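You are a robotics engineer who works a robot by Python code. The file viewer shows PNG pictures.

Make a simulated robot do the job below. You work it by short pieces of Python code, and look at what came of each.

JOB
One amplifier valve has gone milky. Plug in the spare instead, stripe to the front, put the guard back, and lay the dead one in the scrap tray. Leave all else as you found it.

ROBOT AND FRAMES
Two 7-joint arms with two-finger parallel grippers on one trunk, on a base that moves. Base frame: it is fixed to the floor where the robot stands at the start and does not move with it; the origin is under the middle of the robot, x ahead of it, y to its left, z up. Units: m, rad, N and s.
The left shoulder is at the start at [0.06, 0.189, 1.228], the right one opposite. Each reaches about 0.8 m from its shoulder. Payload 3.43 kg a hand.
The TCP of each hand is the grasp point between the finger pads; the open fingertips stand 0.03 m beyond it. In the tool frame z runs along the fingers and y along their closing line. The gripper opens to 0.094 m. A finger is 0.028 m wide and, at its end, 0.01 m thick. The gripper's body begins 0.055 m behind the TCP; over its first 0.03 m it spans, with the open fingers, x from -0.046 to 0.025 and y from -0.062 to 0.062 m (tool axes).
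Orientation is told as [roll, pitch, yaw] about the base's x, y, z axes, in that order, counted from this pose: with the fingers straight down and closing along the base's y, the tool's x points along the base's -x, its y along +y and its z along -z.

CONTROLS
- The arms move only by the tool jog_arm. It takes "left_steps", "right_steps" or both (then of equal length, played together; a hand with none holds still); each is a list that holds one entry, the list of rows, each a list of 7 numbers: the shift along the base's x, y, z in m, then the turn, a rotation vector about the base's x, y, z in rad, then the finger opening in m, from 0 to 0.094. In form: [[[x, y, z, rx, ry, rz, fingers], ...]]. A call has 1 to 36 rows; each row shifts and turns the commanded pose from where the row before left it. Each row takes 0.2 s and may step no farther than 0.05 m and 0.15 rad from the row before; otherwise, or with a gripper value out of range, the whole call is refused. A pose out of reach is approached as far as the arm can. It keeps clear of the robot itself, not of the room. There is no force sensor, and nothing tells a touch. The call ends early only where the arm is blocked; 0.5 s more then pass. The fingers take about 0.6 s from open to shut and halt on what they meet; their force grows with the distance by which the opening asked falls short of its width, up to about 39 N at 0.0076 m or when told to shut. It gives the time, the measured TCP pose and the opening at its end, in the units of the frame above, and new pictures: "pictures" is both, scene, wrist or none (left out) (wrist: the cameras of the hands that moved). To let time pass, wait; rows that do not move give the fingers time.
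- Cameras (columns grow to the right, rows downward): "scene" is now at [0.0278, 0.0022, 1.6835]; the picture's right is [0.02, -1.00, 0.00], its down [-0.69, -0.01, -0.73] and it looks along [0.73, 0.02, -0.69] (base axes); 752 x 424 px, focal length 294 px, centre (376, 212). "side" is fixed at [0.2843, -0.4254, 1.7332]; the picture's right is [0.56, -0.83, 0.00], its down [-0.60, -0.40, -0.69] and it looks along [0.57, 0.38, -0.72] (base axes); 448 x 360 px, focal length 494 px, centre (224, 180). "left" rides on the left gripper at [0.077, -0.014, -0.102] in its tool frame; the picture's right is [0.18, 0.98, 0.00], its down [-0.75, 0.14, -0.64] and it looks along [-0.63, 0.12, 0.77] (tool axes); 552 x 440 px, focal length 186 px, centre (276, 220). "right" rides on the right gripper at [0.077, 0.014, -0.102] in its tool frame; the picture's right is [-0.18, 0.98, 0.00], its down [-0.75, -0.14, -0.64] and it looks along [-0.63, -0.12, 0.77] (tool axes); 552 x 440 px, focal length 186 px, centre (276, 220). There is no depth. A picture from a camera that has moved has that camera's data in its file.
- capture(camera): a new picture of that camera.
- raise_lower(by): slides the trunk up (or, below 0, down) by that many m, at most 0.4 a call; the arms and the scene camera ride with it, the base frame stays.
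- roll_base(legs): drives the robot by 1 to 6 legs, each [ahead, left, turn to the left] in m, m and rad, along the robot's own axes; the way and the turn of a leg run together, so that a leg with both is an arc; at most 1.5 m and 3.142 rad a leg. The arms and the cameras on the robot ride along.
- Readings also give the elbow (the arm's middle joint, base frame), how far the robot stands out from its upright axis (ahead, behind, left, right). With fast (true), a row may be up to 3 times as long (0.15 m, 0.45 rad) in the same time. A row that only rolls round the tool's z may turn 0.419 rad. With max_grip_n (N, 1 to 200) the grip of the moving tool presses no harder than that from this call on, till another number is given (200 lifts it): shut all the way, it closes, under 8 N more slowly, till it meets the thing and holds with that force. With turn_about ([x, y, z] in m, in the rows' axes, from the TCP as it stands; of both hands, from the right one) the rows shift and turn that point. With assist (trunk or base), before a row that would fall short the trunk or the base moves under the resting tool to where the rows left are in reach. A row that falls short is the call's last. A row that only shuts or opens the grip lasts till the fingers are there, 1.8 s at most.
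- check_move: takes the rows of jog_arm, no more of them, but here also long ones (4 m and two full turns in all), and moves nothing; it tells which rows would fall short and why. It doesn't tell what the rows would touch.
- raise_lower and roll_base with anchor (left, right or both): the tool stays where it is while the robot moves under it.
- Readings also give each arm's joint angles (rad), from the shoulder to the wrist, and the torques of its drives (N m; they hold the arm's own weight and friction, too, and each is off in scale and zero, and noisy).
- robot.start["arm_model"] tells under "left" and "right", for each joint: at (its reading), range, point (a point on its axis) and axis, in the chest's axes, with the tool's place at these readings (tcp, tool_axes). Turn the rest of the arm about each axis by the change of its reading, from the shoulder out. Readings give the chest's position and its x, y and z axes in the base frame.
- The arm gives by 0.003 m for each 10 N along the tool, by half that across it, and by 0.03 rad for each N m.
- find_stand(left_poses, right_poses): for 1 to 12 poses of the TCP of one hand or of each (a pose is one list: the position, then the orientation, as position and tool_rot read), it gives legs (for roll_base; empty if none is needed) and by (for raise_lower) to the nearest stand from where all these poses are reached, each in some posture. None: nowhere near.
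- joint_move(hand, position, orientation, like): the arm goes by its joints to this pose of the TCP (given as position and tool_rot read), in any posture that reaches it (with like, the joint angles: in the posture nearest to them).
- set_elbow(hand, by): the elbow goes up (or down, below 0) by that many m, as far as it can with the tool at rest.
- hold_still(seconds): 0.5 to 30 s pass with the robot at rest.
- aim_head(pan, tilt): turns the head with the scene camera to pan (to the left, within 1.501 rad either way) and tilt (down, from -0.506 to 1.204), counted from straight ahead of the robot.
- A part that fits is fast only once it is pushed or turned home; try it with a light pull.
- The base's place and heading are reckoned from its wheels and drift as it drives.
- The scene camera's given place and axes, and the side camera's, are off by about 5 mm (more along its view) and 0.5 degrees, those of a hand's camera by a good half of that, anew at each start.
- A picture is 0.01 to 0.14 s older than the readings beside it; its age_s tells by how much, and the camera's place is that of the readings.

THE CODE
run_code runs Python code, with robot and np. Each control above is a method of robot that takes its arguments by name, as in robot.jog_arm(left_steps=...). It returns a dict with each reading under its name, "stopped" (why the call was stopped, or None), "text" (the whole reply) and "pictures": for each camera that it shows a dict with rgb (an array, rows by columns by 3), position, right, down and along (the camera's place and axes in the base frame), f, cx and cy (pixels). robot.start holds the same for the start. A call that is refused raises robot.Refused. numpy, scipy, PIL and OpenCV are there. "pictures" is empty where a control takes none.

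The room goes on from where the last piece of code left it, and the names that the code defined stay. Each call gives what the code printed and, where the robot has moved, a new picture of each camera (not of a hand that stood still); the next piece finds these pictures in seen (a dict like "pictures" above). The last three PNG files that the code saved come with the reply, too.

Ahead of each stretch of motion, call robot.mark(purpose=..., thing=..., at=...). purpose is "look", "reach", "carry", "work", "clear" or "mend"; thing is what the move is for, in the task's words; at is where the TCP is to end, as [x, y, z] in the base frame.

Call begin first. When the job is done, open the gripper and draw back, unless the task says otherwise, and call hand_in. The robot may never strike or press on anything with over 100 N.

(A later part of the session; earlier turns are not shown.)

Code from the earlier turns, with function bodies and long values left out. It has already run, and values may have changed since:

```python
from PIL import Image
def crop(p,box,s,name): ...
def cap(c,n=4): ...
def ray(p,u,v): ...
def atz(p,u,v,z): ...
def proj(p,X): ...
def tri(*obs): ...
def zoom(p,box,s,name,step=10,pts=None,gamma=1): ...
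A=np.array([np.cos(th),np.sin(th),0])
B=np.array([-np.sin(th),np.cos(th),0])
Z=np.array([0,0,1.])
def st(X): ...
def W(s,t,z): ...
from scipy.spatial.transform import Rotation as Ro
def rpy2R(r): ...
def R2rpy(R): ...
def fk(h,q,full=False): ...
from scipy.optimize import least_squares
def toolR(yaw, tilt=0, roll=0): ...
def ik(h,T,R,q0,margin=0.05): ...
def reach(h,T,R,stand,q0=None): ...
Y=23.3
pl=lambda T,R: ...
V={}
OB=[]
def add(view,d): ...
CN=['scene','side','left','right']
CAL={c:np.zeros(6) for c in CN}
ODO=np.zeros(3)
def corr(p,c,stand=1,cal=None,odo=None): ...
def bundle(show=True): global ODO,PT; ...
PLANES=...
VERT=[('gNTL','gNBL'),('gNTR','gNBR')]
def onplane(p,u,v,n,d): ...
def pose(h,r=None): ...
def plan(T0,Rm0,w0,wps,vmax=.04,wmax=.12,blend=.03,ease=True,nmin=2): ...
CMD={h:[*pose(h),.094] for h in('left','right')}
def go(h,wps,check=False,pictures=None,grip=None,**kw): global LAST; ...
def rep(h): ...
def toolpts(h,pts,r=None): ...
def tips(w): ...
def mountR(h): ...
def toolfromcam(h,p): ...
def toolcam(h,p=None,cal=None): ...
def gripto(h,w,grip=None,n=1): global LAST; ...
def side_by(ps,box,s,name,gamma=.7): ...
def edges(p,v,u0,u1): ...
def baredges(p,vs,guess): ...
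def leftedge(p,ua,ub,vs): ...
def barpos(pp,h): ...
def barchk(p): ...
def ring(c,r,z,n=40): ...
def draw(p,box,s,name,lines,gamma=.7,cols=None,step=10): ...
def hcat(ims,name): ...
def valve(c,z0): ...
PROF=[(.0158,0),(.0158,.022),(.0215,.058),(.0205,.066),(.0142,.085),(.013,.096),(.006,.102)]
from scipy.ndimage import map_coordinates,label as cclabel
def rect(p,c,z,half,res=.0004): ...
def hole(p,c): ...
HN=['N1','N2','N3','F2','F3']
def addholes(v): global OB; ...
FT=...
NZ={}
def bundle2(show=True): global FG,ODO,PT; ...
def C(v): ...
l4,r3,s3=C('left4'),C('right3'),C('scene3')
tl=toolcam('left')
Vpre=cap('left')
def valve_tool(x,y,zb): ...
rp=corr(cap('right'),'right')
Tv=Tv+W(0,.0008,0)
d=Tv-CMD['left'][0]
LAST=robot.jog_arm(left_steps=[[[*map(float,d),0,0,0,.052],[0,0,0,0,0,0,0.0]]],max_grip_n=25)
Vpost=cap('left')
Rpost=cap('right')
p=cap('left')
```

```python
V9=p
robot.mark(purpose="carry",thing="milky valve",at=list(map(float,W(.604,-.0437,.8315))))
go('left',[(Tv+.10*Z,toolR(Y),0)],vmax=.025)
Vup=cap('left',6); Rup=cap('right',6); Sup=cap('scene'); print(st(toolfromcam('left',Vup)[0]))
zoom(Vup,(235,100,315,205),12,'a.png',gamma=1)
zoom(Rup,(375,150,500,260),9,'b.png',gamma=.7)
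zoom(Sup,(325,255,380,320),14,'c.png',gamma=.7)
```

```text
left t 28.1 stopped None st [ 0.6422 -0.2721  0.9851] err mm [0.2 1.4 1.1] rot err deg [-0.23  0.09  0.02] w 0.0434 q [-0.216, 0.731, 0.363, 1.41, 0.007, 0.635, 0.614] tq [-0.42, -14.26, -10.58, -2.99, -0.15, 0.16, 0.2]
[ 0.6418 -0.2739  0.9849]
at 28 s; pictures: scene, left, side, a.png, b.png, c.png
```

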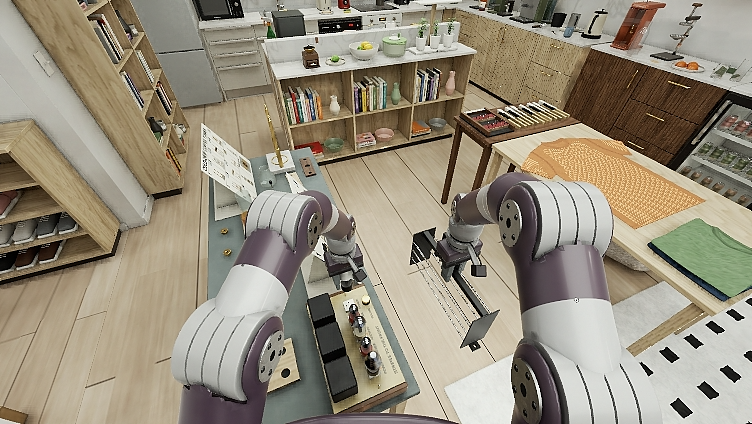

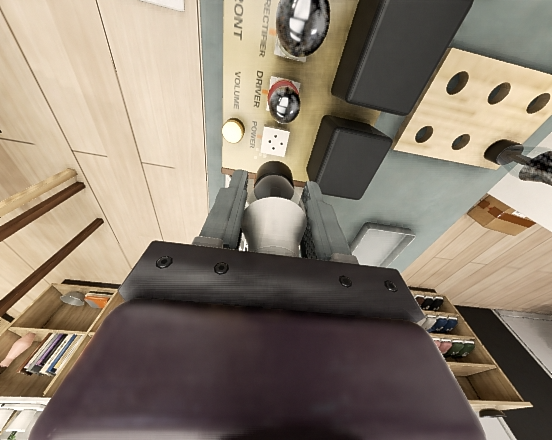

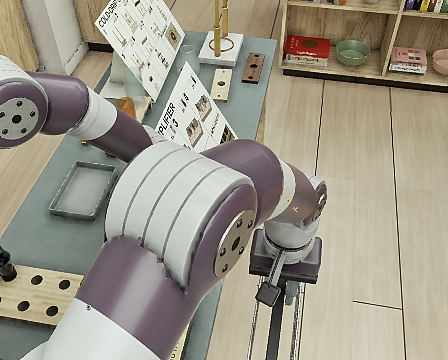

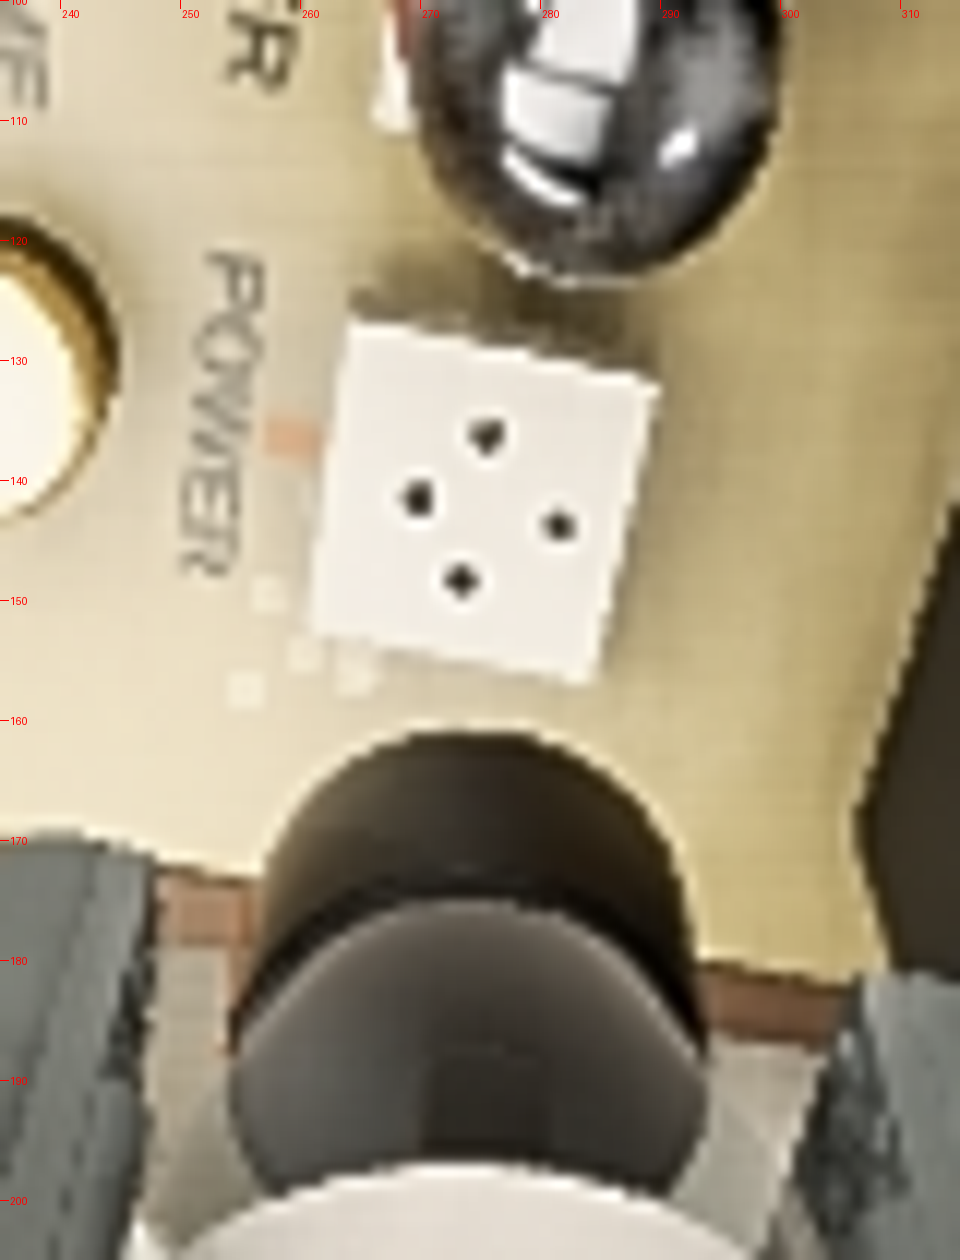

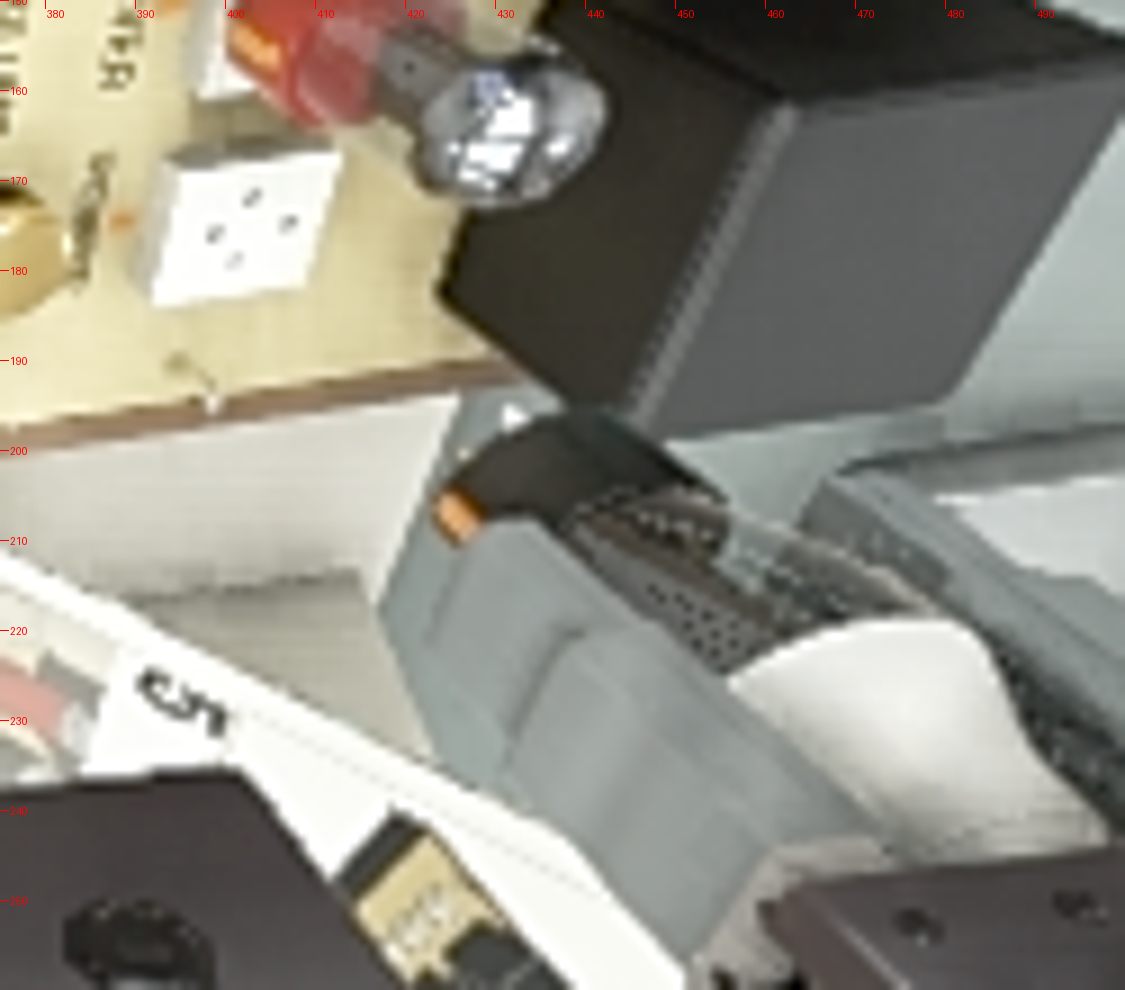

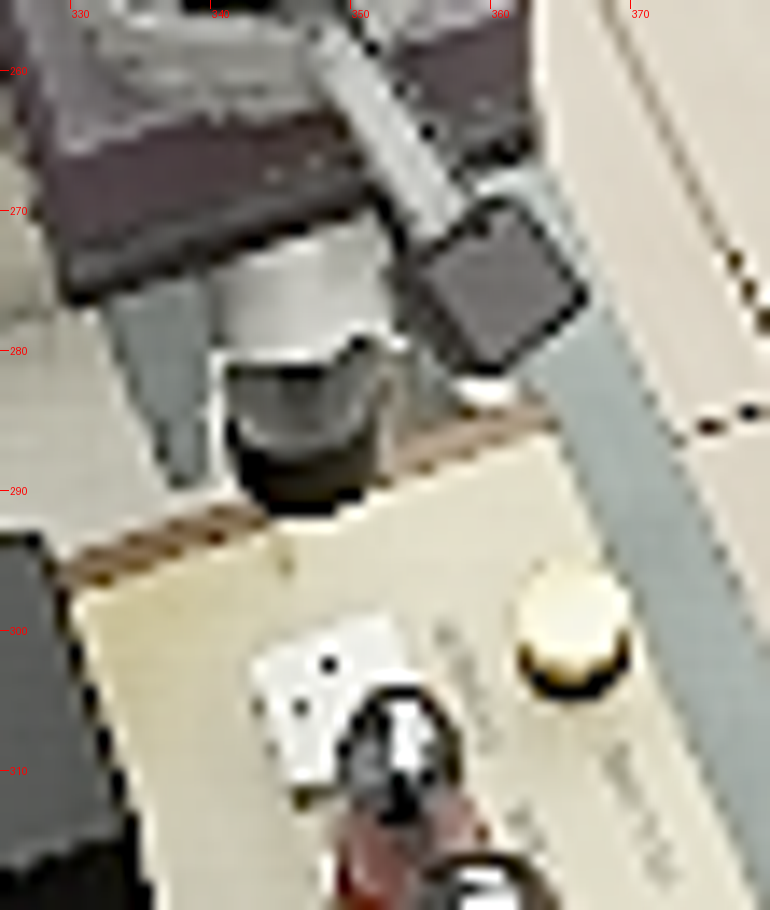

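```python
V['leftup']=(Vup,'left',1); V['rightup']=(Rup,'right',1); addholes('leftup')
add('leftup',dict(kNF=(264.1,126.4),kNB=(290,132),kFB=(284.3,157.2),kFF=(260.5,152.5),hN=(275.6,136.3),hF=(269.8,141.5),hB=(281.5,143.8),hA=(273.4,148.3)))
add('rightup',dict(kNF=(394.8,168.5),kNB=(412.8,166.7),kFB=(408.6,181.5),kFF=(391.7,184.1),hN=(402.9,171.8),hF=(398.8,176),hB=(407.1,174.7),hA=(401,179),knob=(375.2,179.7)))
PLANES.append(['kNF','kNB','kFB','kFF','hN','hF','hB','hA'])
bundle2(False)
print(); print({k:st(PT[k]).tolist() for k in PT if k[0] in 'kh' or k in HN}); print(CAL['left'].round(4),NZ['leftup'].round(4))
SOCK=np.mean([PT[k] for k in['kNF','kNB','kFB','kFF']],0); print('socket',st(SOCK))
print('table z',st(tri((C('scene1'),205+952/10,325+550/10),(C('side0'),62.5,329.3))[0]), st(onplane(C('right0'),402.2,175.5,A,.508)), st(onplane(C('right0'),479.5,225,A,.801)))
print(LAST['chest position'],LAST['chest axes'])
```

```text
leftup N2 [498.9  93.8] 0.0249; leftup N3 [457.3  83.4] 0.0251; leftup F2 [460.8 142.3] 0.0246; leftup F3 [424.  134.7] 0.0249; 
{'F2': [0.6036, 0.0219, 0.7754], 'F3': [0.604, -0.0438, 0.7754], 'N1': [0.5375, 0.0874, 0.7753], 'N2': [0.5379, 0.0215, 0.7753], 'N3': [0.5382, -0.0442, 0.7754], 'hA': [0.6501, -0.2746, 0.8274], 'hB': [0.6422, -0.2648, 0.8274], 'hF': [0.6421, -0.2808, 0.8274], 'hN': [0.6342, -0.2744, 0.8274], 'kFB': [0.6595, -0.2573, 0.8274], 'kFF': [0.6591, -0.2912, 0.8274], 'kNB': [0.6258, -0.2573, 0.8273], 'kNF': [0.625, -0.2912, 0.8273], 'knob': [0.6388, -0.3296, 0.8327]}
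[ 0.0013 -0.0019  0.0005 -0.0013 -0.0015  0.0016] [ 0.0002 -0.0004  0.      0.0003 -0.      0.    ]
socket [ 0.6423 -0.2742  0.8273]
table z [ 0.5077 -0.0776  0.7643] [ 0.508  -0.0771  0.7595] [0.801  0.0792 0.7609]
[0.1977, -0.0896, 1.2278] [[1.0, 0.0031, -0.0025], [-0.0031, 1.0, 0.0004], [0.0025, -0.0004, 1.0]]
at 28 s; pictures: none, as the robot has not moved
```

```python
CH=np.array([.1965,-.088,1.228])
def ikL(T,Rm,q0): return ik('left',T-CH,Rm,q0,margin=.12)
def toolcloud(w=.06):
    P=[[x,s*y,z] for s in(-1,1) for x in(-.014,.014) for y in(w/2,w/2+.012) for z in(.03,0,-.05)]
    P+=[[x,y,z] for x in(-.046,.025) for y in(-.07,0,.07) for z in(-.055,-.085,-.12)]
    P+=[[.088+a,-.016+b,-.113+c] for a in(-.02,.02) for b in(-.018,.018) for c in(-.02,.02)]
    P+=[[.055*np.cos(a),.055*np.sin(a),z] for a in np.arange(0,6.28,.785) for z in(-.15,-.205,-.25)]
    return np.array(P)
def height(P):
    s,t=P@A,P@B; h=np.full(len(P),.761)
    h=np.where((s>.50)&(s<.64)&(t>-.085)&(t<.127),.776,h)
    tray=(s>.79)&(s<.98)&(t>-.044)&(t<.087); inner=(s>.806)&(s<.966)&(t>-.029)&(t<.072)
    h=np.where(tray,np.where(inner,.764,.784),h)
    h=np.where((s>.37)&(s<.72)&(t<-.135),.89,h); h=np.where((s>.37)&(s<.72)&(t<-.225),.96,h)
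    h=np.where((s>.72)&(t<-.12),1.03,h); h=np.where(s>1.0,.9,h)
    return h
def clear(T,Rm,w=.06,skip=24):
    P=toolcloud(w)[skip:]@Rm.T+T; return (P[:,2]-height(P)).min()
q_home=np.array(LAST['left_joint angles'])
res=[]
for hn in['F3','N3']:
  for phi in(50,):
    for roll in(0,180):
      for al in range(-180,180,30):
        Rg=toolR(Y+al,phi,roll); cb=PT[hn]+.06*Z; Tg_=cb-.012*Rg[:,2]
        if clear(Tg_,Rg)<.008: continue
        qg,e=ikL(Tg_,Rg,np.r_[.2,.9,.5,1.4,0,.3,np.radians(roll)*.9*np.sign(al+.1)])
        if e>.005: continue
        Rl=toolR(Y,90-phi,180-roll); Tl_=W(.875,.022,.7855)-.012*Rl[:,2]
        best=None
        for j7 in([2.7,-2.7] if roll==0 else [0]):
            ql,e2=ikL(Tl_,Rl,np.r_[.1,1.4,.2,1.2,0,-.3,j7])
            if e2<.005 and(best is None or np.abs(ql-qg).sum()<np.abs(best-qg).sum()): best=ql
        print(hn,phi,roll,al,'clear',round(clear(Tg_,Rg),3),round(clear(Tl_,Rl),3),qg.round(2),None if best is None else best.round(2),'turn',round(np.degrees(Ro.from_matrix(Rl@Rg.T).magnitude())))
```

```text
F3 50 0 -120 clear 0.059 0.023 [ 0.66  1.35  0.26  1.22 -2.49 -1.11  0.24] [ 0.47  1.4   0.58  0.6  -0.31 -0.14 -2.88] turn 104
F3 50 0 -90 clear 0.044 0.023 [ 0.78  1.23  0.37  1.49 -1.99 -0.89  0.06] [ 0.47  1.4   0.58  0.6  -0.31 -0.14 -2.88] turn 120
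F3 50 0 -60 clear 0.044 0.023 [ 0.82  1.07  0.66  1.62 -1.3  -0.91 -0.26] [ 0.47  1.4   0.58  0.6  -0.31 -0.14 -2.88] turn 139
F3 50 0 -30 clear 0.059 0.023 [ 0.66  0.88  1.06  1.57 -0.62 -1.16 -0.28] [ 0.47  1.4   0.58  0.6  -0.31 -0.14 -2.88] turn 159
F3 50 0 0 clear 0.059 0.023 [ 0.19  0.83  1.19  1.54  0.17 -1.28  0.09] [0.47 1.39 0.87 0.15 0.91 0.05 2.18] turn 180
F3 50 180 -120 clear 0.067 0.036 [ 0.66  1.3   0.38  1.13 -2.49 -1.12 -2.88] [ 0.47  1.56  0.11  1.02 -0.17 -0.25  0.12] turn 104
F3 50 180 -90 clear 0.067 0.036 [ 0.78  0.93  1.04  0.94 -2.11 -0.97 -2.88] [ 0.47  1.56  0.11  1.02 -0.17 -0.25  0.12] turn 120
N3 50 0 -120 clear 0.044 0.023 [ 0.71  1.24  0.35  1.47 -2.44 -0.93  0.07] [ 0.47  1.4   0.58  0.6  -0.31 -0.14 -2.88] turn 104
N3 50 0 -90 clear 0.044 0.023 [ 0.87  1.17  0.46  1.67 -1.9  -0.81 -0.19] [ 0.47  1.4   0.58  0.6  -0.31 -0.14 -2.88] turn 120
N3 50 0 -60 clear 0.059 0.023 [ 0.95  1.02  0.8   1.71 -1.28 -0.93 -0.49] [ 0.47  1.4   0.58  0.6  -0.31 -0.14 -2.88] turn 139
N3 50 0 -30 clear 0.059 0.023 [ 0.78  0.87  1.22  1.61 -0.68 -1.27 -0.45] [ 0.47  1.4   0.58  0.6  -0.31 -0.14 -2.88] turn 159
N3 50 0 0 clear 0.059 0.023 [ 0.06  0.82  1.35  1.57  0.27 -1.44  0.2 ] [0.47 1.39 0.87 0.15 0.91 0.05 2.18] turn 180
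N3 50 180 -120 clear 0.067 0.036 [ 0.71  0.88  1.25  0.66 -2.54 -1.15 -2.88] [ 0.47  1.56  0.11  1.02 -0.17 -0.25  0.12] turn 104
at 28 s; pictures: none, as the robot has not moved
```

```python
Tr=Tv+(PT['F3']-SOCK)+W(0,-.0012,0)
go('left',[(Tr+W(.006,-.04,.150),toolR(Y),0),(Tr+.09*Z,toolR(Y),0),(Tr+.05*Z,toolR(Y),0)],vmax=.035,blend=.035)
p=cap('left',6); V['leftF3']=(p,'left',1); addholes('leftF3'); print(st(toolfromcam('left',p)[0]))
lf3=C('leftF3')
draw(lf3,(225,60,400,215),7,'a.png',[ring(PT[k],.0125,.7754) for k in HN],gamma=1)
```

```text
left t 31.2 stopped None st [ 0.6008 -0.0455  0.8834] err mm [-2.8 -1.2  1.3] rot err deg [-0.23  0.09  0.02] w 0.0434 q [0.291, 0.675, 0.661, 1.679, 0.035, 0.124, 0.075] tq [-0.48, -12.11, -8.05, -0.32, -0.09, 0.06, 0.13]
leftF3 N1 [419.3 116.9] 0.0252; leftF3 N2 [357.9 103.3] 0.0254; leftF3 N3 [291.2  88.6] 0.0253; leftF3 F2 [332.6 167.3] 0.0251; [ 0.6028 -0.0469  0.8845]
at 31 s; pictures: scene, left, side, a.png
```

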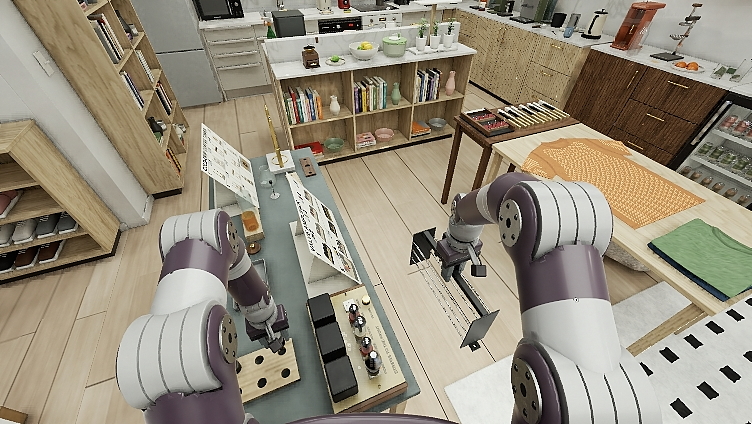

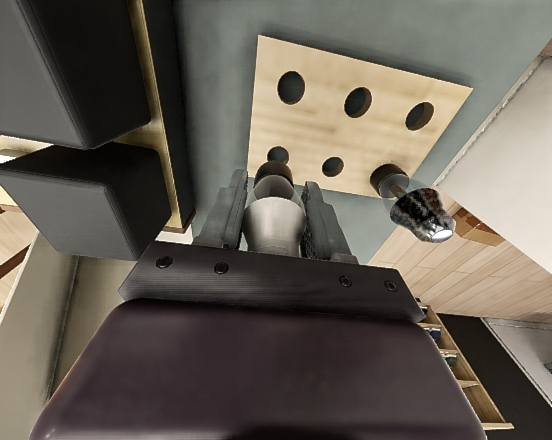

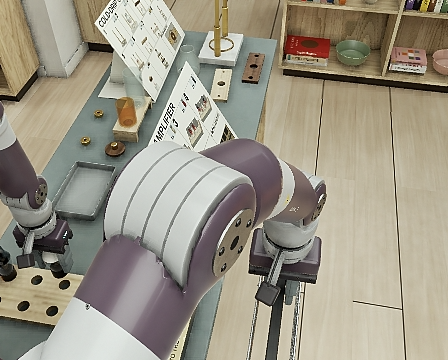

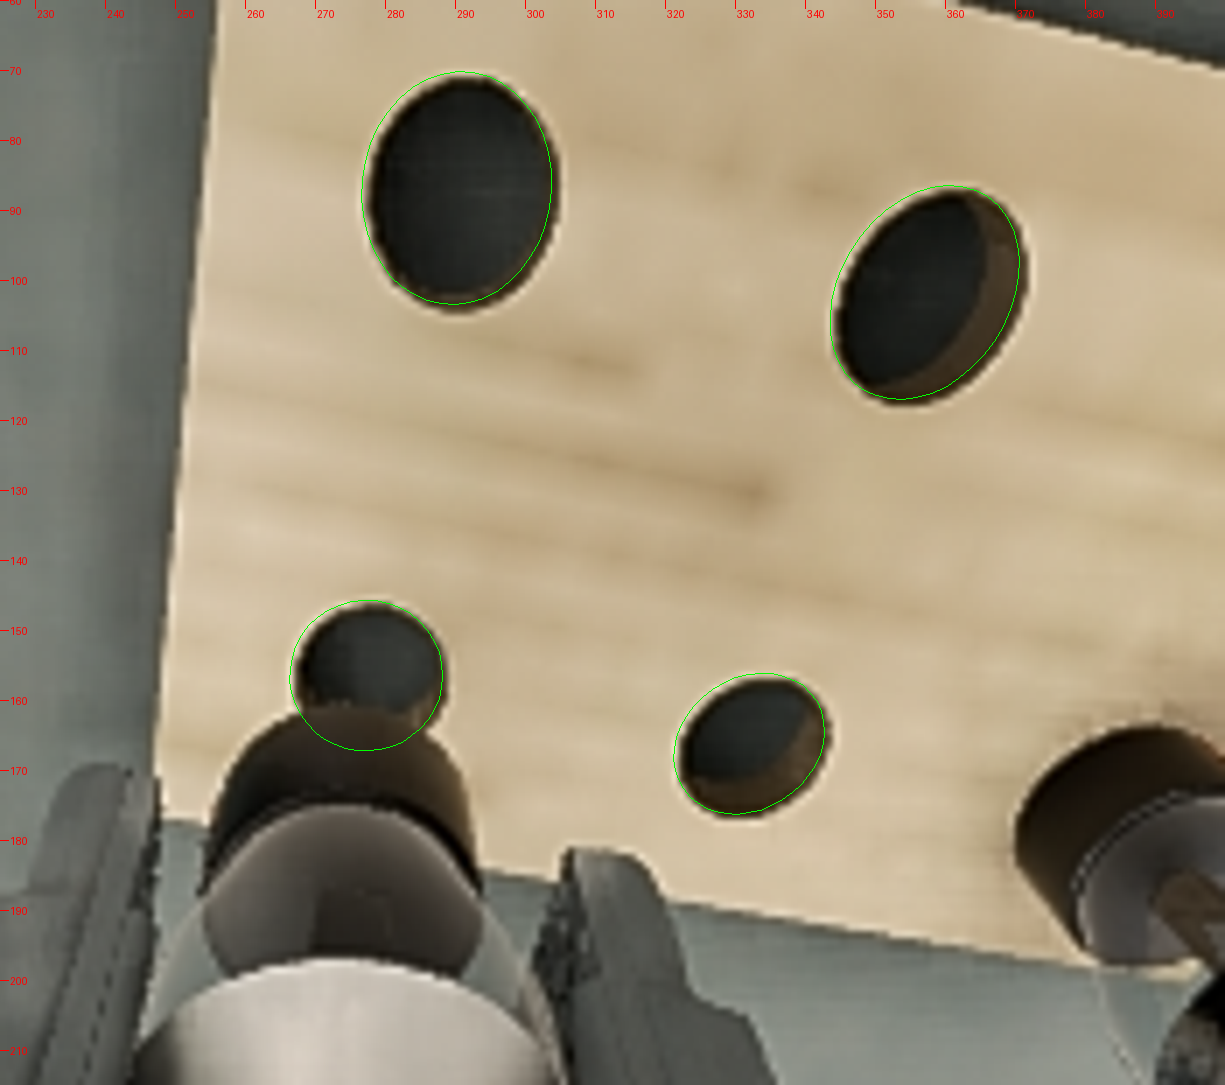

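```python
def localize(h,p,pts,extra=None,sig=.25):
    """true tool pose from known points {name:(u,v)}; prior: the picture's own pose"""
    T0,Rm0=toolfromcam(h,p); tc_=toolcam(h)
    X=np.array([PT[k] for k in pts]); uv=np.array(list(pts.values()))
    def un(x): return T0+x[:3],Ro.from_rotvec(x[3:]).as_matrix()@Rm0
    def f(x):
        T,Rm=un(x); return np.r_[((proj(tc_,(X-T)@Rm)-uv)/sig).ravel(),x[:3]/.001,x[3:]/.002]
    s=least_squares(f,np.zeros(6),x_scale=.001); print('loc res',np.abs(s.fun[:-6]*sig).max().round(2),'shift',(st(s.x[:3])*1000),np.degrees(s.x[3:]).round(2)); return un(s.x)
def worldcam(h,p,T,Rm):
    q=toolcam(h,p); q=dict(q); q['position']=T+Rm@q['position']
    for k in('right','down','along'): q[k]=Rm@q[k]
    return q
def arcfit(cam,z,c0,r0,angs,sign=1,fix_r=None,span=.004):
    """fit a horizontal circle's edge (dark inside if sign=1) seen by cam"""
    g=cam['rgb'].astype(float).mean(2); pts=[]
    for a in np.radians(angs):
        rr=np.linspace(r0-span,r0+span,81); X=np.stack([c0[0]+rr*np.cos(a),c0[1]+rr*np.sin(a),np.full(81,z)],1); uv=proj(cam,X)
        v=map_coordinates(g,[uv[:,1]-.5,uv[:,0]-.5],order=3); d=np.gradient(v)*sign; i=np.argmax(d); pts.append(X[i,:2])
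    pts=np.array(pts)
    s=least_squares(lambda x:np.linalg.norm(pts-x[:2],axis=1)-(fix_r or x[2]),[c0[0],c0[1],r0],loss='soft_l1',f_scale=.0002,x_scale=.001)
    return s.x.round(5),np.abs(s.fun).mean().round(5)
print('dead base ring in tool',arcfit(toolcam('left',Vup),.058,[0,0],.016,np.arange(-75,76,5)),arcfit(toolcam('left',Vup),.058,[0,0],.016,np.arange(-75,76,5),fix_r=.0163))
vobs=lambda v:{o[0]:o[2:] for o in OB if o[1]==v}
T,Rm=localize('left',Vup,vobs('leftup')); print('socket in tool at lift',((SOCK-T)@Rm).round(4),'base in world',st(T+Rm@[0,0,.058]))
T,Rm=localize('left',V['leftF3'][0],vobs('leftF3')); print('base in world',st(T+Rm@[0,0,.058]),'F3',st(PT['F3']),np.degrees(R2rpy(Rm)).round(2))
```

```text
dead base ring in tool (array([-0.00233,  0.00032,  0.01674]), np.float64(9e-05)) (array([-0.00179,  0.00029,  0.016  ]), np.float64(0.00013))
loc res 0.21 shift [-0.4  0.2 -0.2] [-0.01 -0.01 -0.  ]
socket in tool at lift [-1.200e-03 -1.000e-04  1.573e-01] base in world [ 0.6413 -0.2739  0.9267]
loc res 0.11 shift [-0.5 -1.  -0.2] [-0.02  0.01  0.01]
base in world [ 0.6022 -0.048   0.8263] F3 [ 0.604  -0.0438  0.7754] [-0.16  0.12 23.27]
at 31 s; pictures: none, as the robot has not moved
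```

```python
T1=CMD['left'][0]+W(.0003,.0028,0)
go('left',[(T1-.02*Z,toolR(Y),0),(T1-.0505*Z,toolR(Y),0)],vmax=.014,blend=.008)
p=cap('left',6); V['leftF3b']=(p,'left',1); addholes('leftF3b')
T,Rm=localize('left',p,vobs('leftF3b')); print('base in world',st(T+Rm@[-.0015,.0002,.058]))
print(arcfit(toolcam('left',p),.058,[0,0],.016,np.arange(-75,76,5),fix_r=.0163))
zoom(p,(225,130,345,260),7,'a.png',gamma=.8)
zoom(cap('side'),(20,220,110,320),9,'b.png',gamma=.8)
```

```text
left t 32.7 stopped None st [ 0.6035 -0.0414  0.8333] err mm [-0.5  0.1  1.7] rot err deg [-0.23  0.09 -0.04] w 0.0434 q [0.305, 0.836, 0.688, 1.553, 0.065, 0.066, 0.031] tq [-0.11, -13.23, -7.44, 0.1, -0.04, 0.06, 0.19]
leftF3b N1 [453.2 128.2] 0.0252; leftF3b N2 [375.7 111.2] 0.0252; leftF3b N3 [289.6  92.5] 0.0253; leftF3b F2 [340.7 187.7] 0.0252; loc res 0.12 shift [-1.2 -0.4  0.5] [0.02 0.05 0.04]
base in world [ 0.6047 -0.0433  0.7753]
(array([-0.00166,  0.0002 ,  0.016  ]), np.float64(0.00015))
at 33 s; pictures: scene, left, side, a.png, b.png
```

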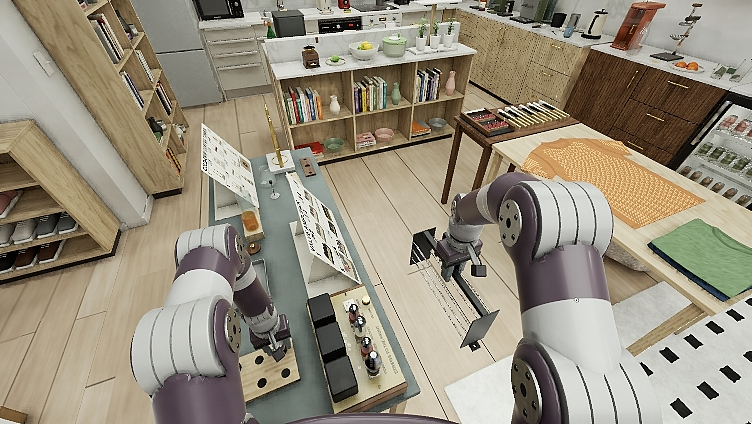

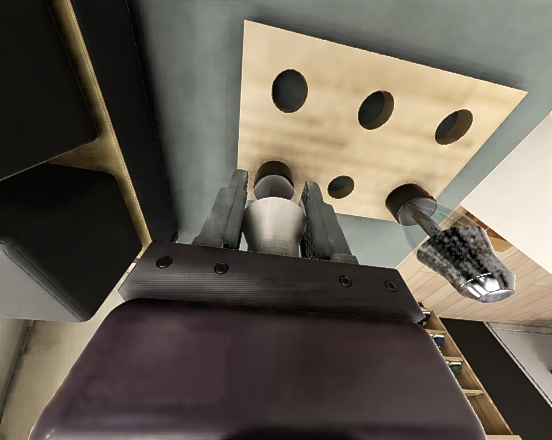

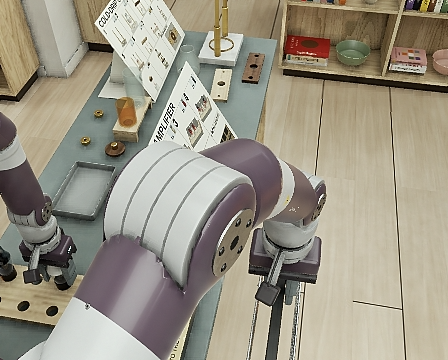

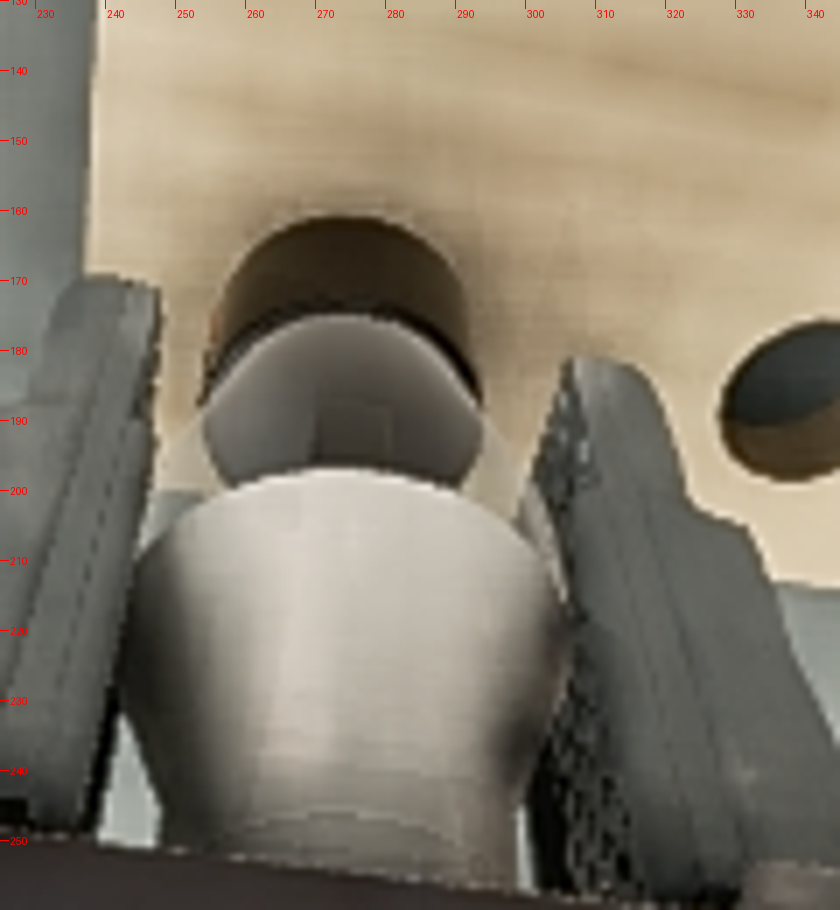

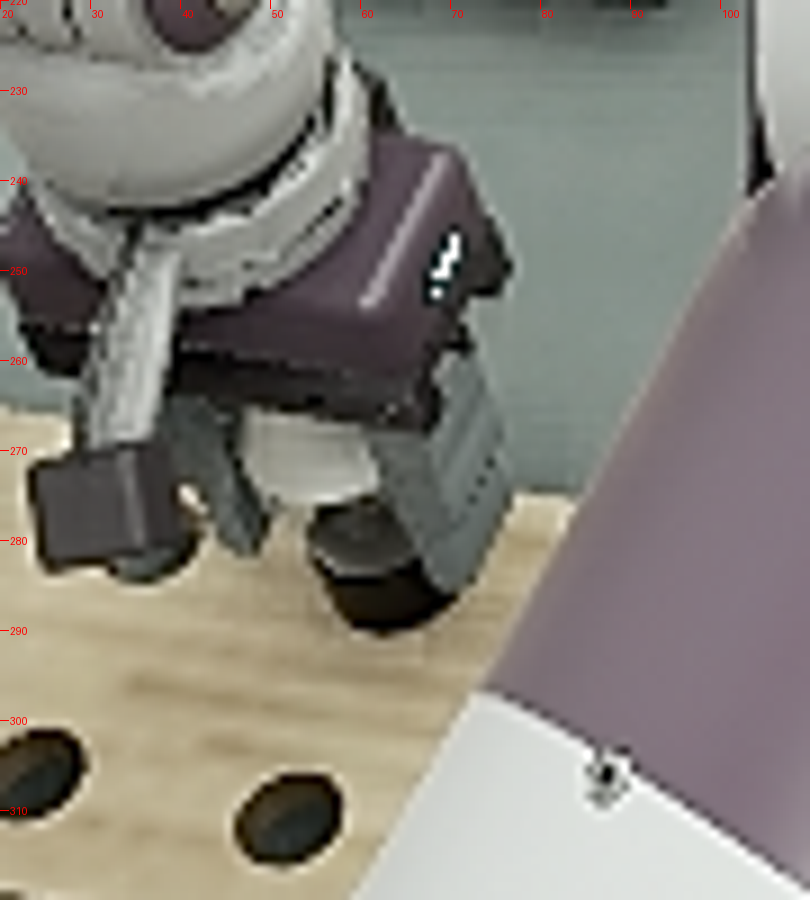

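```python
TrackD=CMD['left'][0].copy()
bundle2(False); SOCK=np.mean([PT[k] for k in['kNF','kNB','kFB','kFF']],0); print(st(SOCK),{k:st(PT[k]).tolist() for k in HN}); ZR=PT['F3'][2]
F1=PT['F2']+(PT['F2']-PT['F3']); print('F1',st(F1))
for v,ang in[('leftF3b',np.arange(-125,5,5)),('leftF3',np.arange(-125,5,5)),('left1',np.arange(-130,0,5)),('right0',np.arange(-130,-20,5)),('right2',np.arange(-130,-30,5))]:
    cam=C(v); d=cam['position']-F1; a0=np.degrees(np.arctan2(d[1],d[0]))
    x,e=arcfit(cam,ZR,F1,.0163,a0+np.arange(-65,66,5),fix_r=.0165); print(v,st([x[0],x[1],0]),e)
def unwrap(cam,c,z0,r=.0168,a0=90,a1=360):
    aa=np.radians(np.arange(a0,a1,.25)); hh=np.arange(.03,-.004,-.0002)
    X=np.stack([c[0]+r*np.cos(aa)[None]+0*hh[:,None],c[1]+r*np.sin(aa)[None]+0*hh[:,None],z0+hh[:,None]+0*aa[None]],-1); uv=proj(cam,X)
    im=np.stack([map_coordinates(cam['rgb'][...,k].astype(float),[uv[...,1]-.5,uv[...,0]-.5],order=3) for k in range(3)],-1).clip(0,255)
    d=cam['position']-np.r_[c[:2],0]; vis=(np.cos(aa)*d[0]+np.sin(aa)*d[1])>r*.3
    im[:,~vis]*=.4
    o=np.clip(im[...,0]-im[...,2]-35,0,None)*(im[...,0]>1.35*im[...,1]); o=o[(hh>.003)&(hh<.016)].sum(0)*vis
    return im.astype(np.uint8),(float((np.degrees(aa)*o).sum()/o.sum()) if o.sum()>0 else None)
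ims=[]
for v in['left0','left1','left_L2','right0','scene0','scene1']:
    im,a=unwrap(C(v),F1,ZR); ims.append(im); print(v,a)
Image.fromarray(np.vstack(ims)).save('a.png')
for c,v in[(SOCK,'right3'),(W(.4355,-.2742,0),'right3')]: print('seated stripe',unwrap(C(v),c,SOCK[2])[1])
```

```text
[ 0.6425 -0.2742  0.8276] {'N1': [0.5379, 0.088, 0.7751], 'N2': [0.5382, 0.022, 0.7751], 'N3': [0.5385, -0.0438, 0.7752], 'F2': [0.6041, 0.0224, 0.7752], 'F3': [0.6044, -0.0434, 0.7753]}
F1 [0.6038 0.0882 0.7752]
leftF3b [0.6042 0.0889 0.    ] 0.00014
leftF3 [0.6041 0.0889 0.    ] 0.00013
left1 [0.6041 0.0883 0.    ] 0.00047
right0 [0.6048 0.089  0.    ] 0.00038
right2 [0.6044 0.089  0.    ] 0.00027
left0 180.86123335990808
left1 180.30819325596724
left_L2 178.96163817404667
right0 174.5138571798737
scene0 178.3922431924269
scene1 174.96521767375665
seated stripe 292.9218001484959
seated stripe 290.73307999660466
at 33 s; pictures: a.png
```

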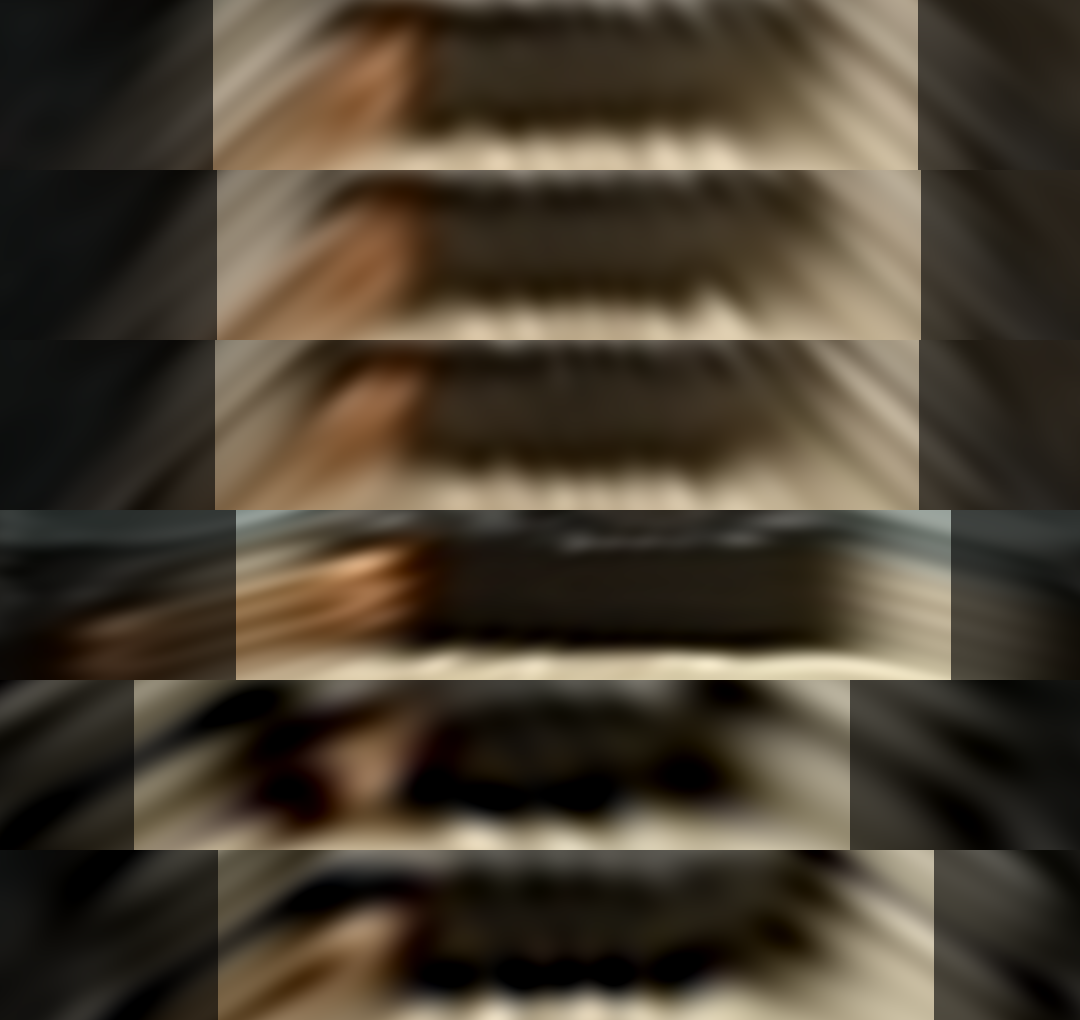

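```python
SP=W(.6042,.0889,ZR); YP=-41.
robot.mark(purpose="clear",thing="milky valve",at=list(map(float,TrackD+.09*Z)))
gripto('left',.064)
robot.mark(purpose="reach",thing="spare valve",at=list(map(float,SP+.058*Z)))
Th=W(.6042+.0005,.0889,.918)
go('left',[(TrackD+.097*Z,toolR(Y),.064),(Th+.008*Z,toolR(YP+4),.064),(Th,toolR(YP),.064)],vmax=.035,wmax=.13,blend=.015)
p=cap('left',6); V['leftSP']=(p,'left',1); addholes('leftSP')
T,Rm=localize('left',p,vobs('leftSP')); print(st(T),np.degrees(R2rpy(Rm)).round(2),'spare in tool',((SP-T)@Rm).round(4))
wc=worldcam('left',p,T,Rm)
draw(wc,(225,110,330,215),10,'a.png',valve(SP,ZR),gamma=.8)
im,a=unwrap(wc,SP,ZR,a0=60,a1=260); print(a); Image.fromarray(im).save('b.png')
```

```text
left t 33.3 stopped None st [ 0.6036 -0.0412  0.8335] err mm [-0.3  0.3  1.9] rot err deg [-0.28  0.07  0.02] w 0.0646 q [0.305, 0.838, 0.684, 1.553, 0.061, 0.068, 0.037] tq [-0.13, -12.67, -7.81, -0.21, -0.19, 0.09, 0.19]
left t 36.4 stopped None st [0.6034 0.0881 0.9191] err mm [-1.3 -0.8  1.1] rot err deg [ 0.14  0.25 -0.02] w 0.0646 q [0.684, 0.597, 0.62, 1.703, -0.019, 0.222, -1.386] tq [0.29, -12.37, -8.55, -0.54, -0.2, -0.03, 0.24]
leftSP N1 [228.4 108.8] 0.0252; leftSP N2 [205.8 155.2] 0.025; loc res 0.08 shift [ 0.7 -0.4 -0.1] [ 0.   -0.03  0.02]
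[0.6044 0.0863 0.9196] [  0.07   0.16 -41.07] spare in tool [0.002  0.0008 0.1444]
190.24906528956728
at 36 s; pictures: scene, left, side, a.png, b.png
```

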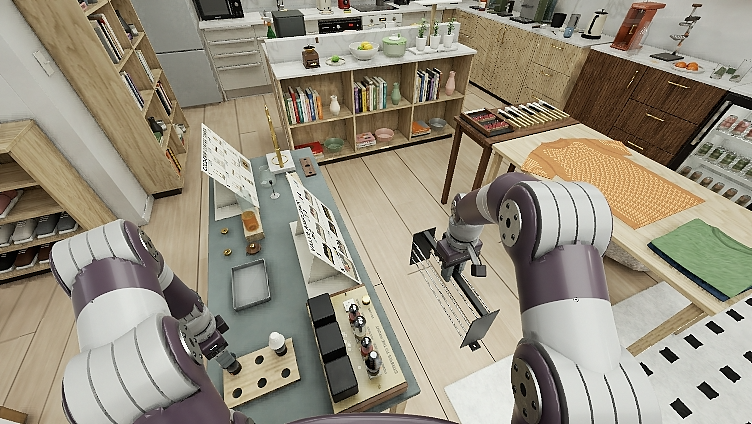

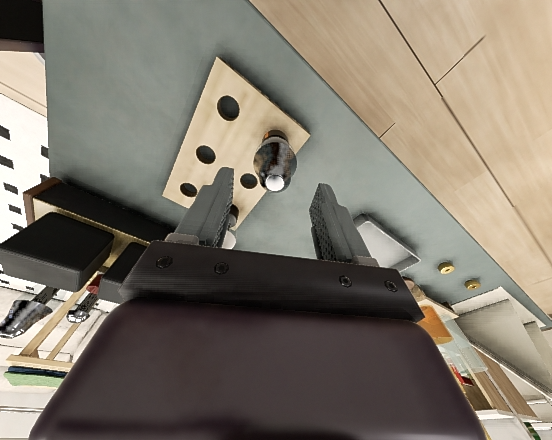

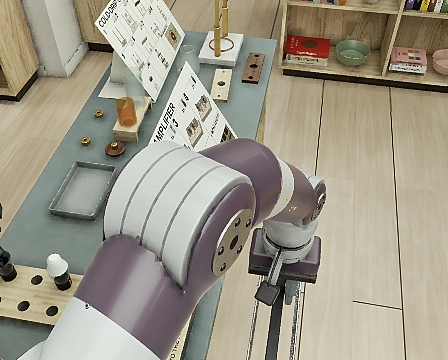

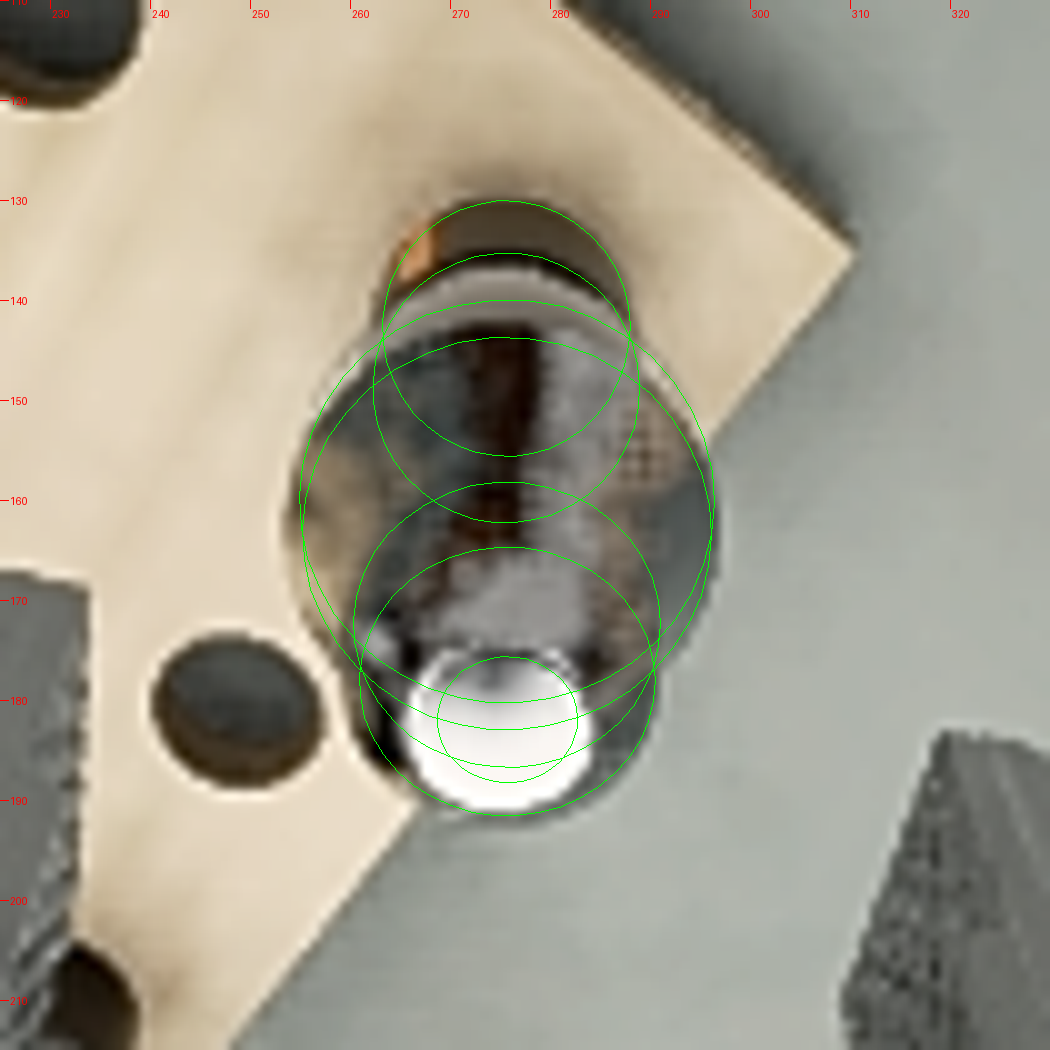

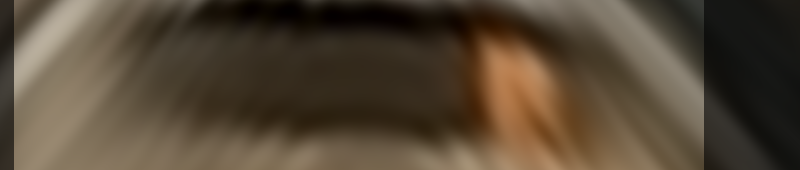

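```python
Ts=CMD['left'][0]+W(-.0002,.0022,-.0862)
go('left',[(Ts,toolR(YP),.058)],vmax=.028)
p=cap('left',6); V['leftSP2']=(p,'left',1); addholes('leftSP2')
T,Rm=localize('left',p,vobs('leftSP2')); print(st(T),np.degrees(R2rpy(Rm)).round(2),'spare in tool',((SP-T)@Rm).round(4))
print(arcfit(toolcam('left',p),.058,[0,0],.016,np.arange(-25,76,5),fix_r=.0163))
draw(toolcam('left',p),(225,140,330,255),9,'a.png',valve_tool(0,0,.058),gamma=.8)
```

```text
left t 37.8 stopped None st [0.6027 0.0895 0.8346] err mm [-1.8 -1.6  2.8] rot err deg [-0.04  0.04  0.09] w 0.0585 q [0.691, 0.852, 0.66, 1.525, 0.003, 0.103, -1.414] tq [0.23, -13.14, -7.36, -0.1, -0.16, 0.0, 0.25]
leftSP2 N1 [209.1 129.9] 0.0255; leftSP2 N2 [182.3 188.4] 0.0253; loc res 0.19 shift [ 0.2 -2.   0.1] [-0.01 -0.01  0.01]
[0.6031 0.0875 0.8354] [-8.000e-02  4.000e-02 -4.085e+01] spare in tool [0.0007 0.0017 0.0601]
(array([0.00169, 0.00132, 0.016  ]), np.float64(0.00012))
at 38 s; pictures: scene, left, side, a.png
```

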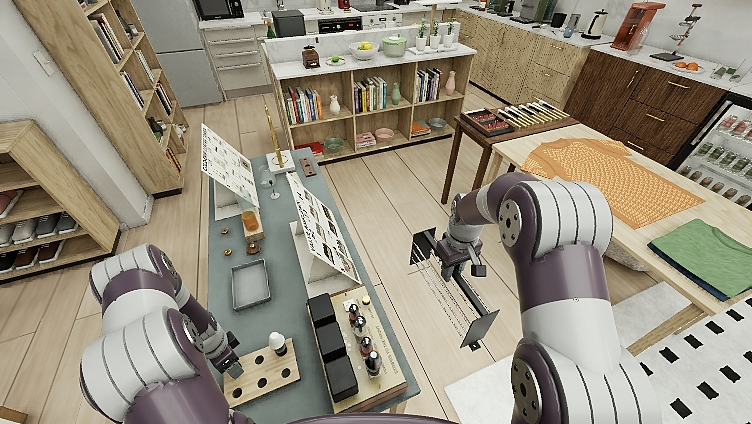

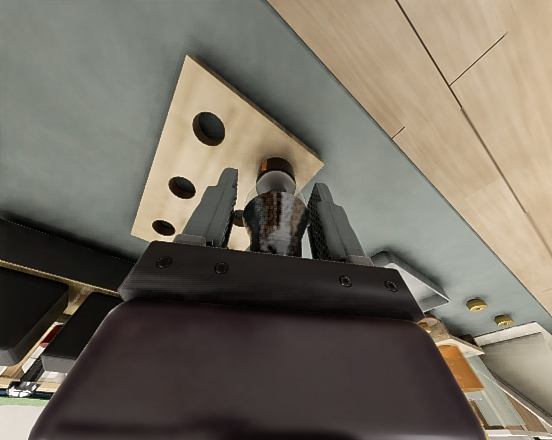

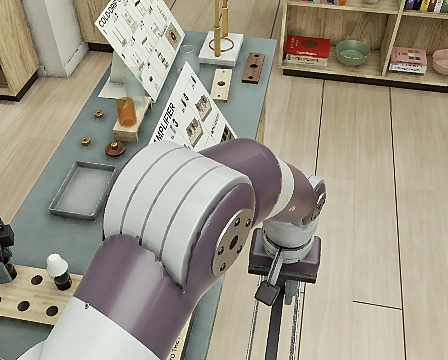

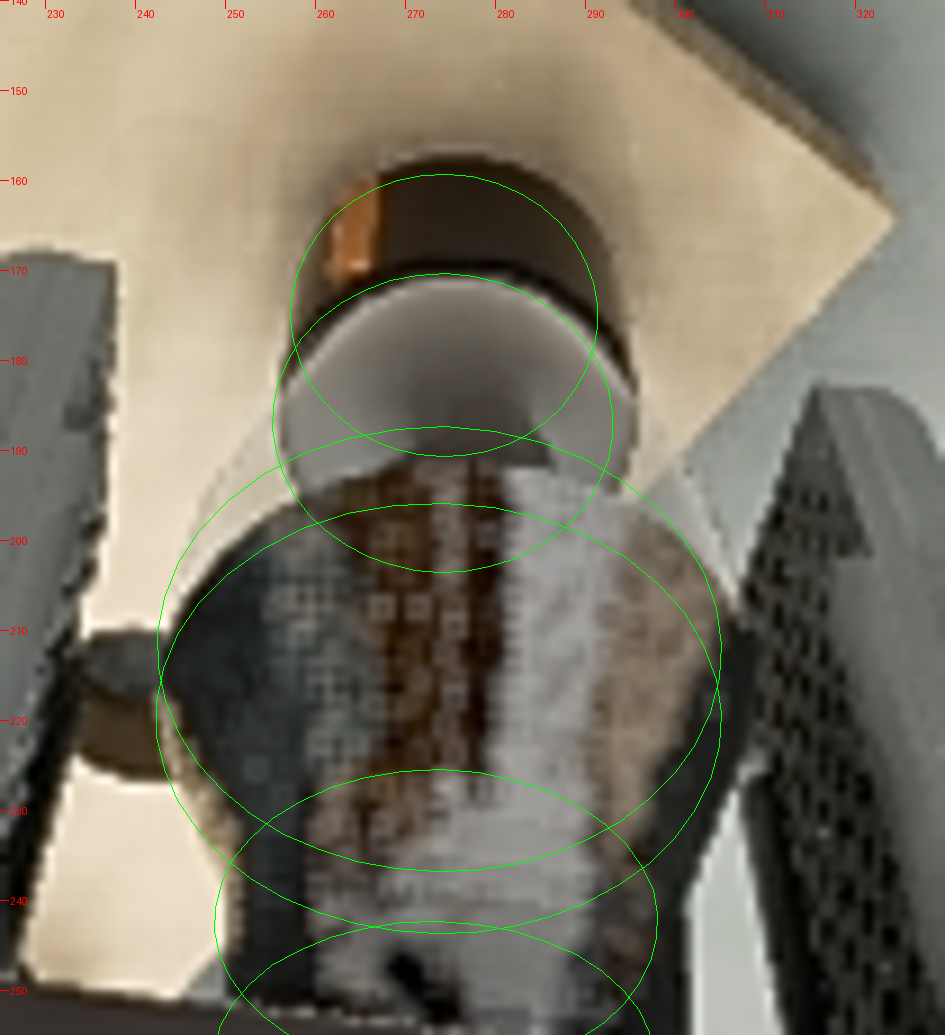

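```python
d=toolR(YP)@np.array([.001,.0013,.002]); Ts=Ts+d
LAST=robot.jog_arm(left_steps=[[[*map(float,d),0,0,0,.052],[0,0,0,0,0,0,0.0]]],max_grip_n=25); CMD['left']=[Ts,toolR(YP),0.]; rep('left')
Sg=cap('left',6); V['leftSP3']=(Sg,'left',1); addholes('leftSP3')
T,Rm=localize('left',Sg,vobs('leftSP3')); print(st(T),np.degrees(R2rpy(Rm)).round(2),'spare in tool',((SP-T)@Rm).round(4)); SgT,SgR=T,Rm
print(arcfit(toolcam('left',Sg),.058,[0,0],.016,np.arange(-25,76,5),fix_r=.0163))
wc=worldcam('left',Sg,T,Rm); im,a=unwrap(wc,SP,ZR,a0=60,a1=260); print(a); Image.fromarray(im).save('b.png')
side_by([Vup,Sg],(235,150,315,255),8,'a.png',.8)
```

```text
left t 38.7 stopped None st [0.6042 0.0906 0.8323] err mm [-1.  -2.   2.5] rot err deg [-0.22  0.27  0.09] w 0.0432 q [0.696, 0.866, 0.656, 1.511, -0.01, 0.11, -1.401] tq [-0.76, -13.07, -7.49, -0.2, -0.12, 0.17, 0.19]
leftSP3 N1 [205.9 132.6] 0.0255; leftSP3 N2 [179.5 190.9] 0.0254; loc res 0.12 shift [ 0.5 -0.8 -0.3] [ 0.01 -0.01  0.  ]
[0.6041 0.0898 0.8325] [-1.800e-01  4.000e-02 -4.084e+01] spare in tool [-0.0009 -0.0001  0.0572]
(array([-0.00105,  0.00059,  0.016  ]), np.float64(0.00017))
184.74335651068816
at 39 s; pictures: scene, left, side, b.png, a.png
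```

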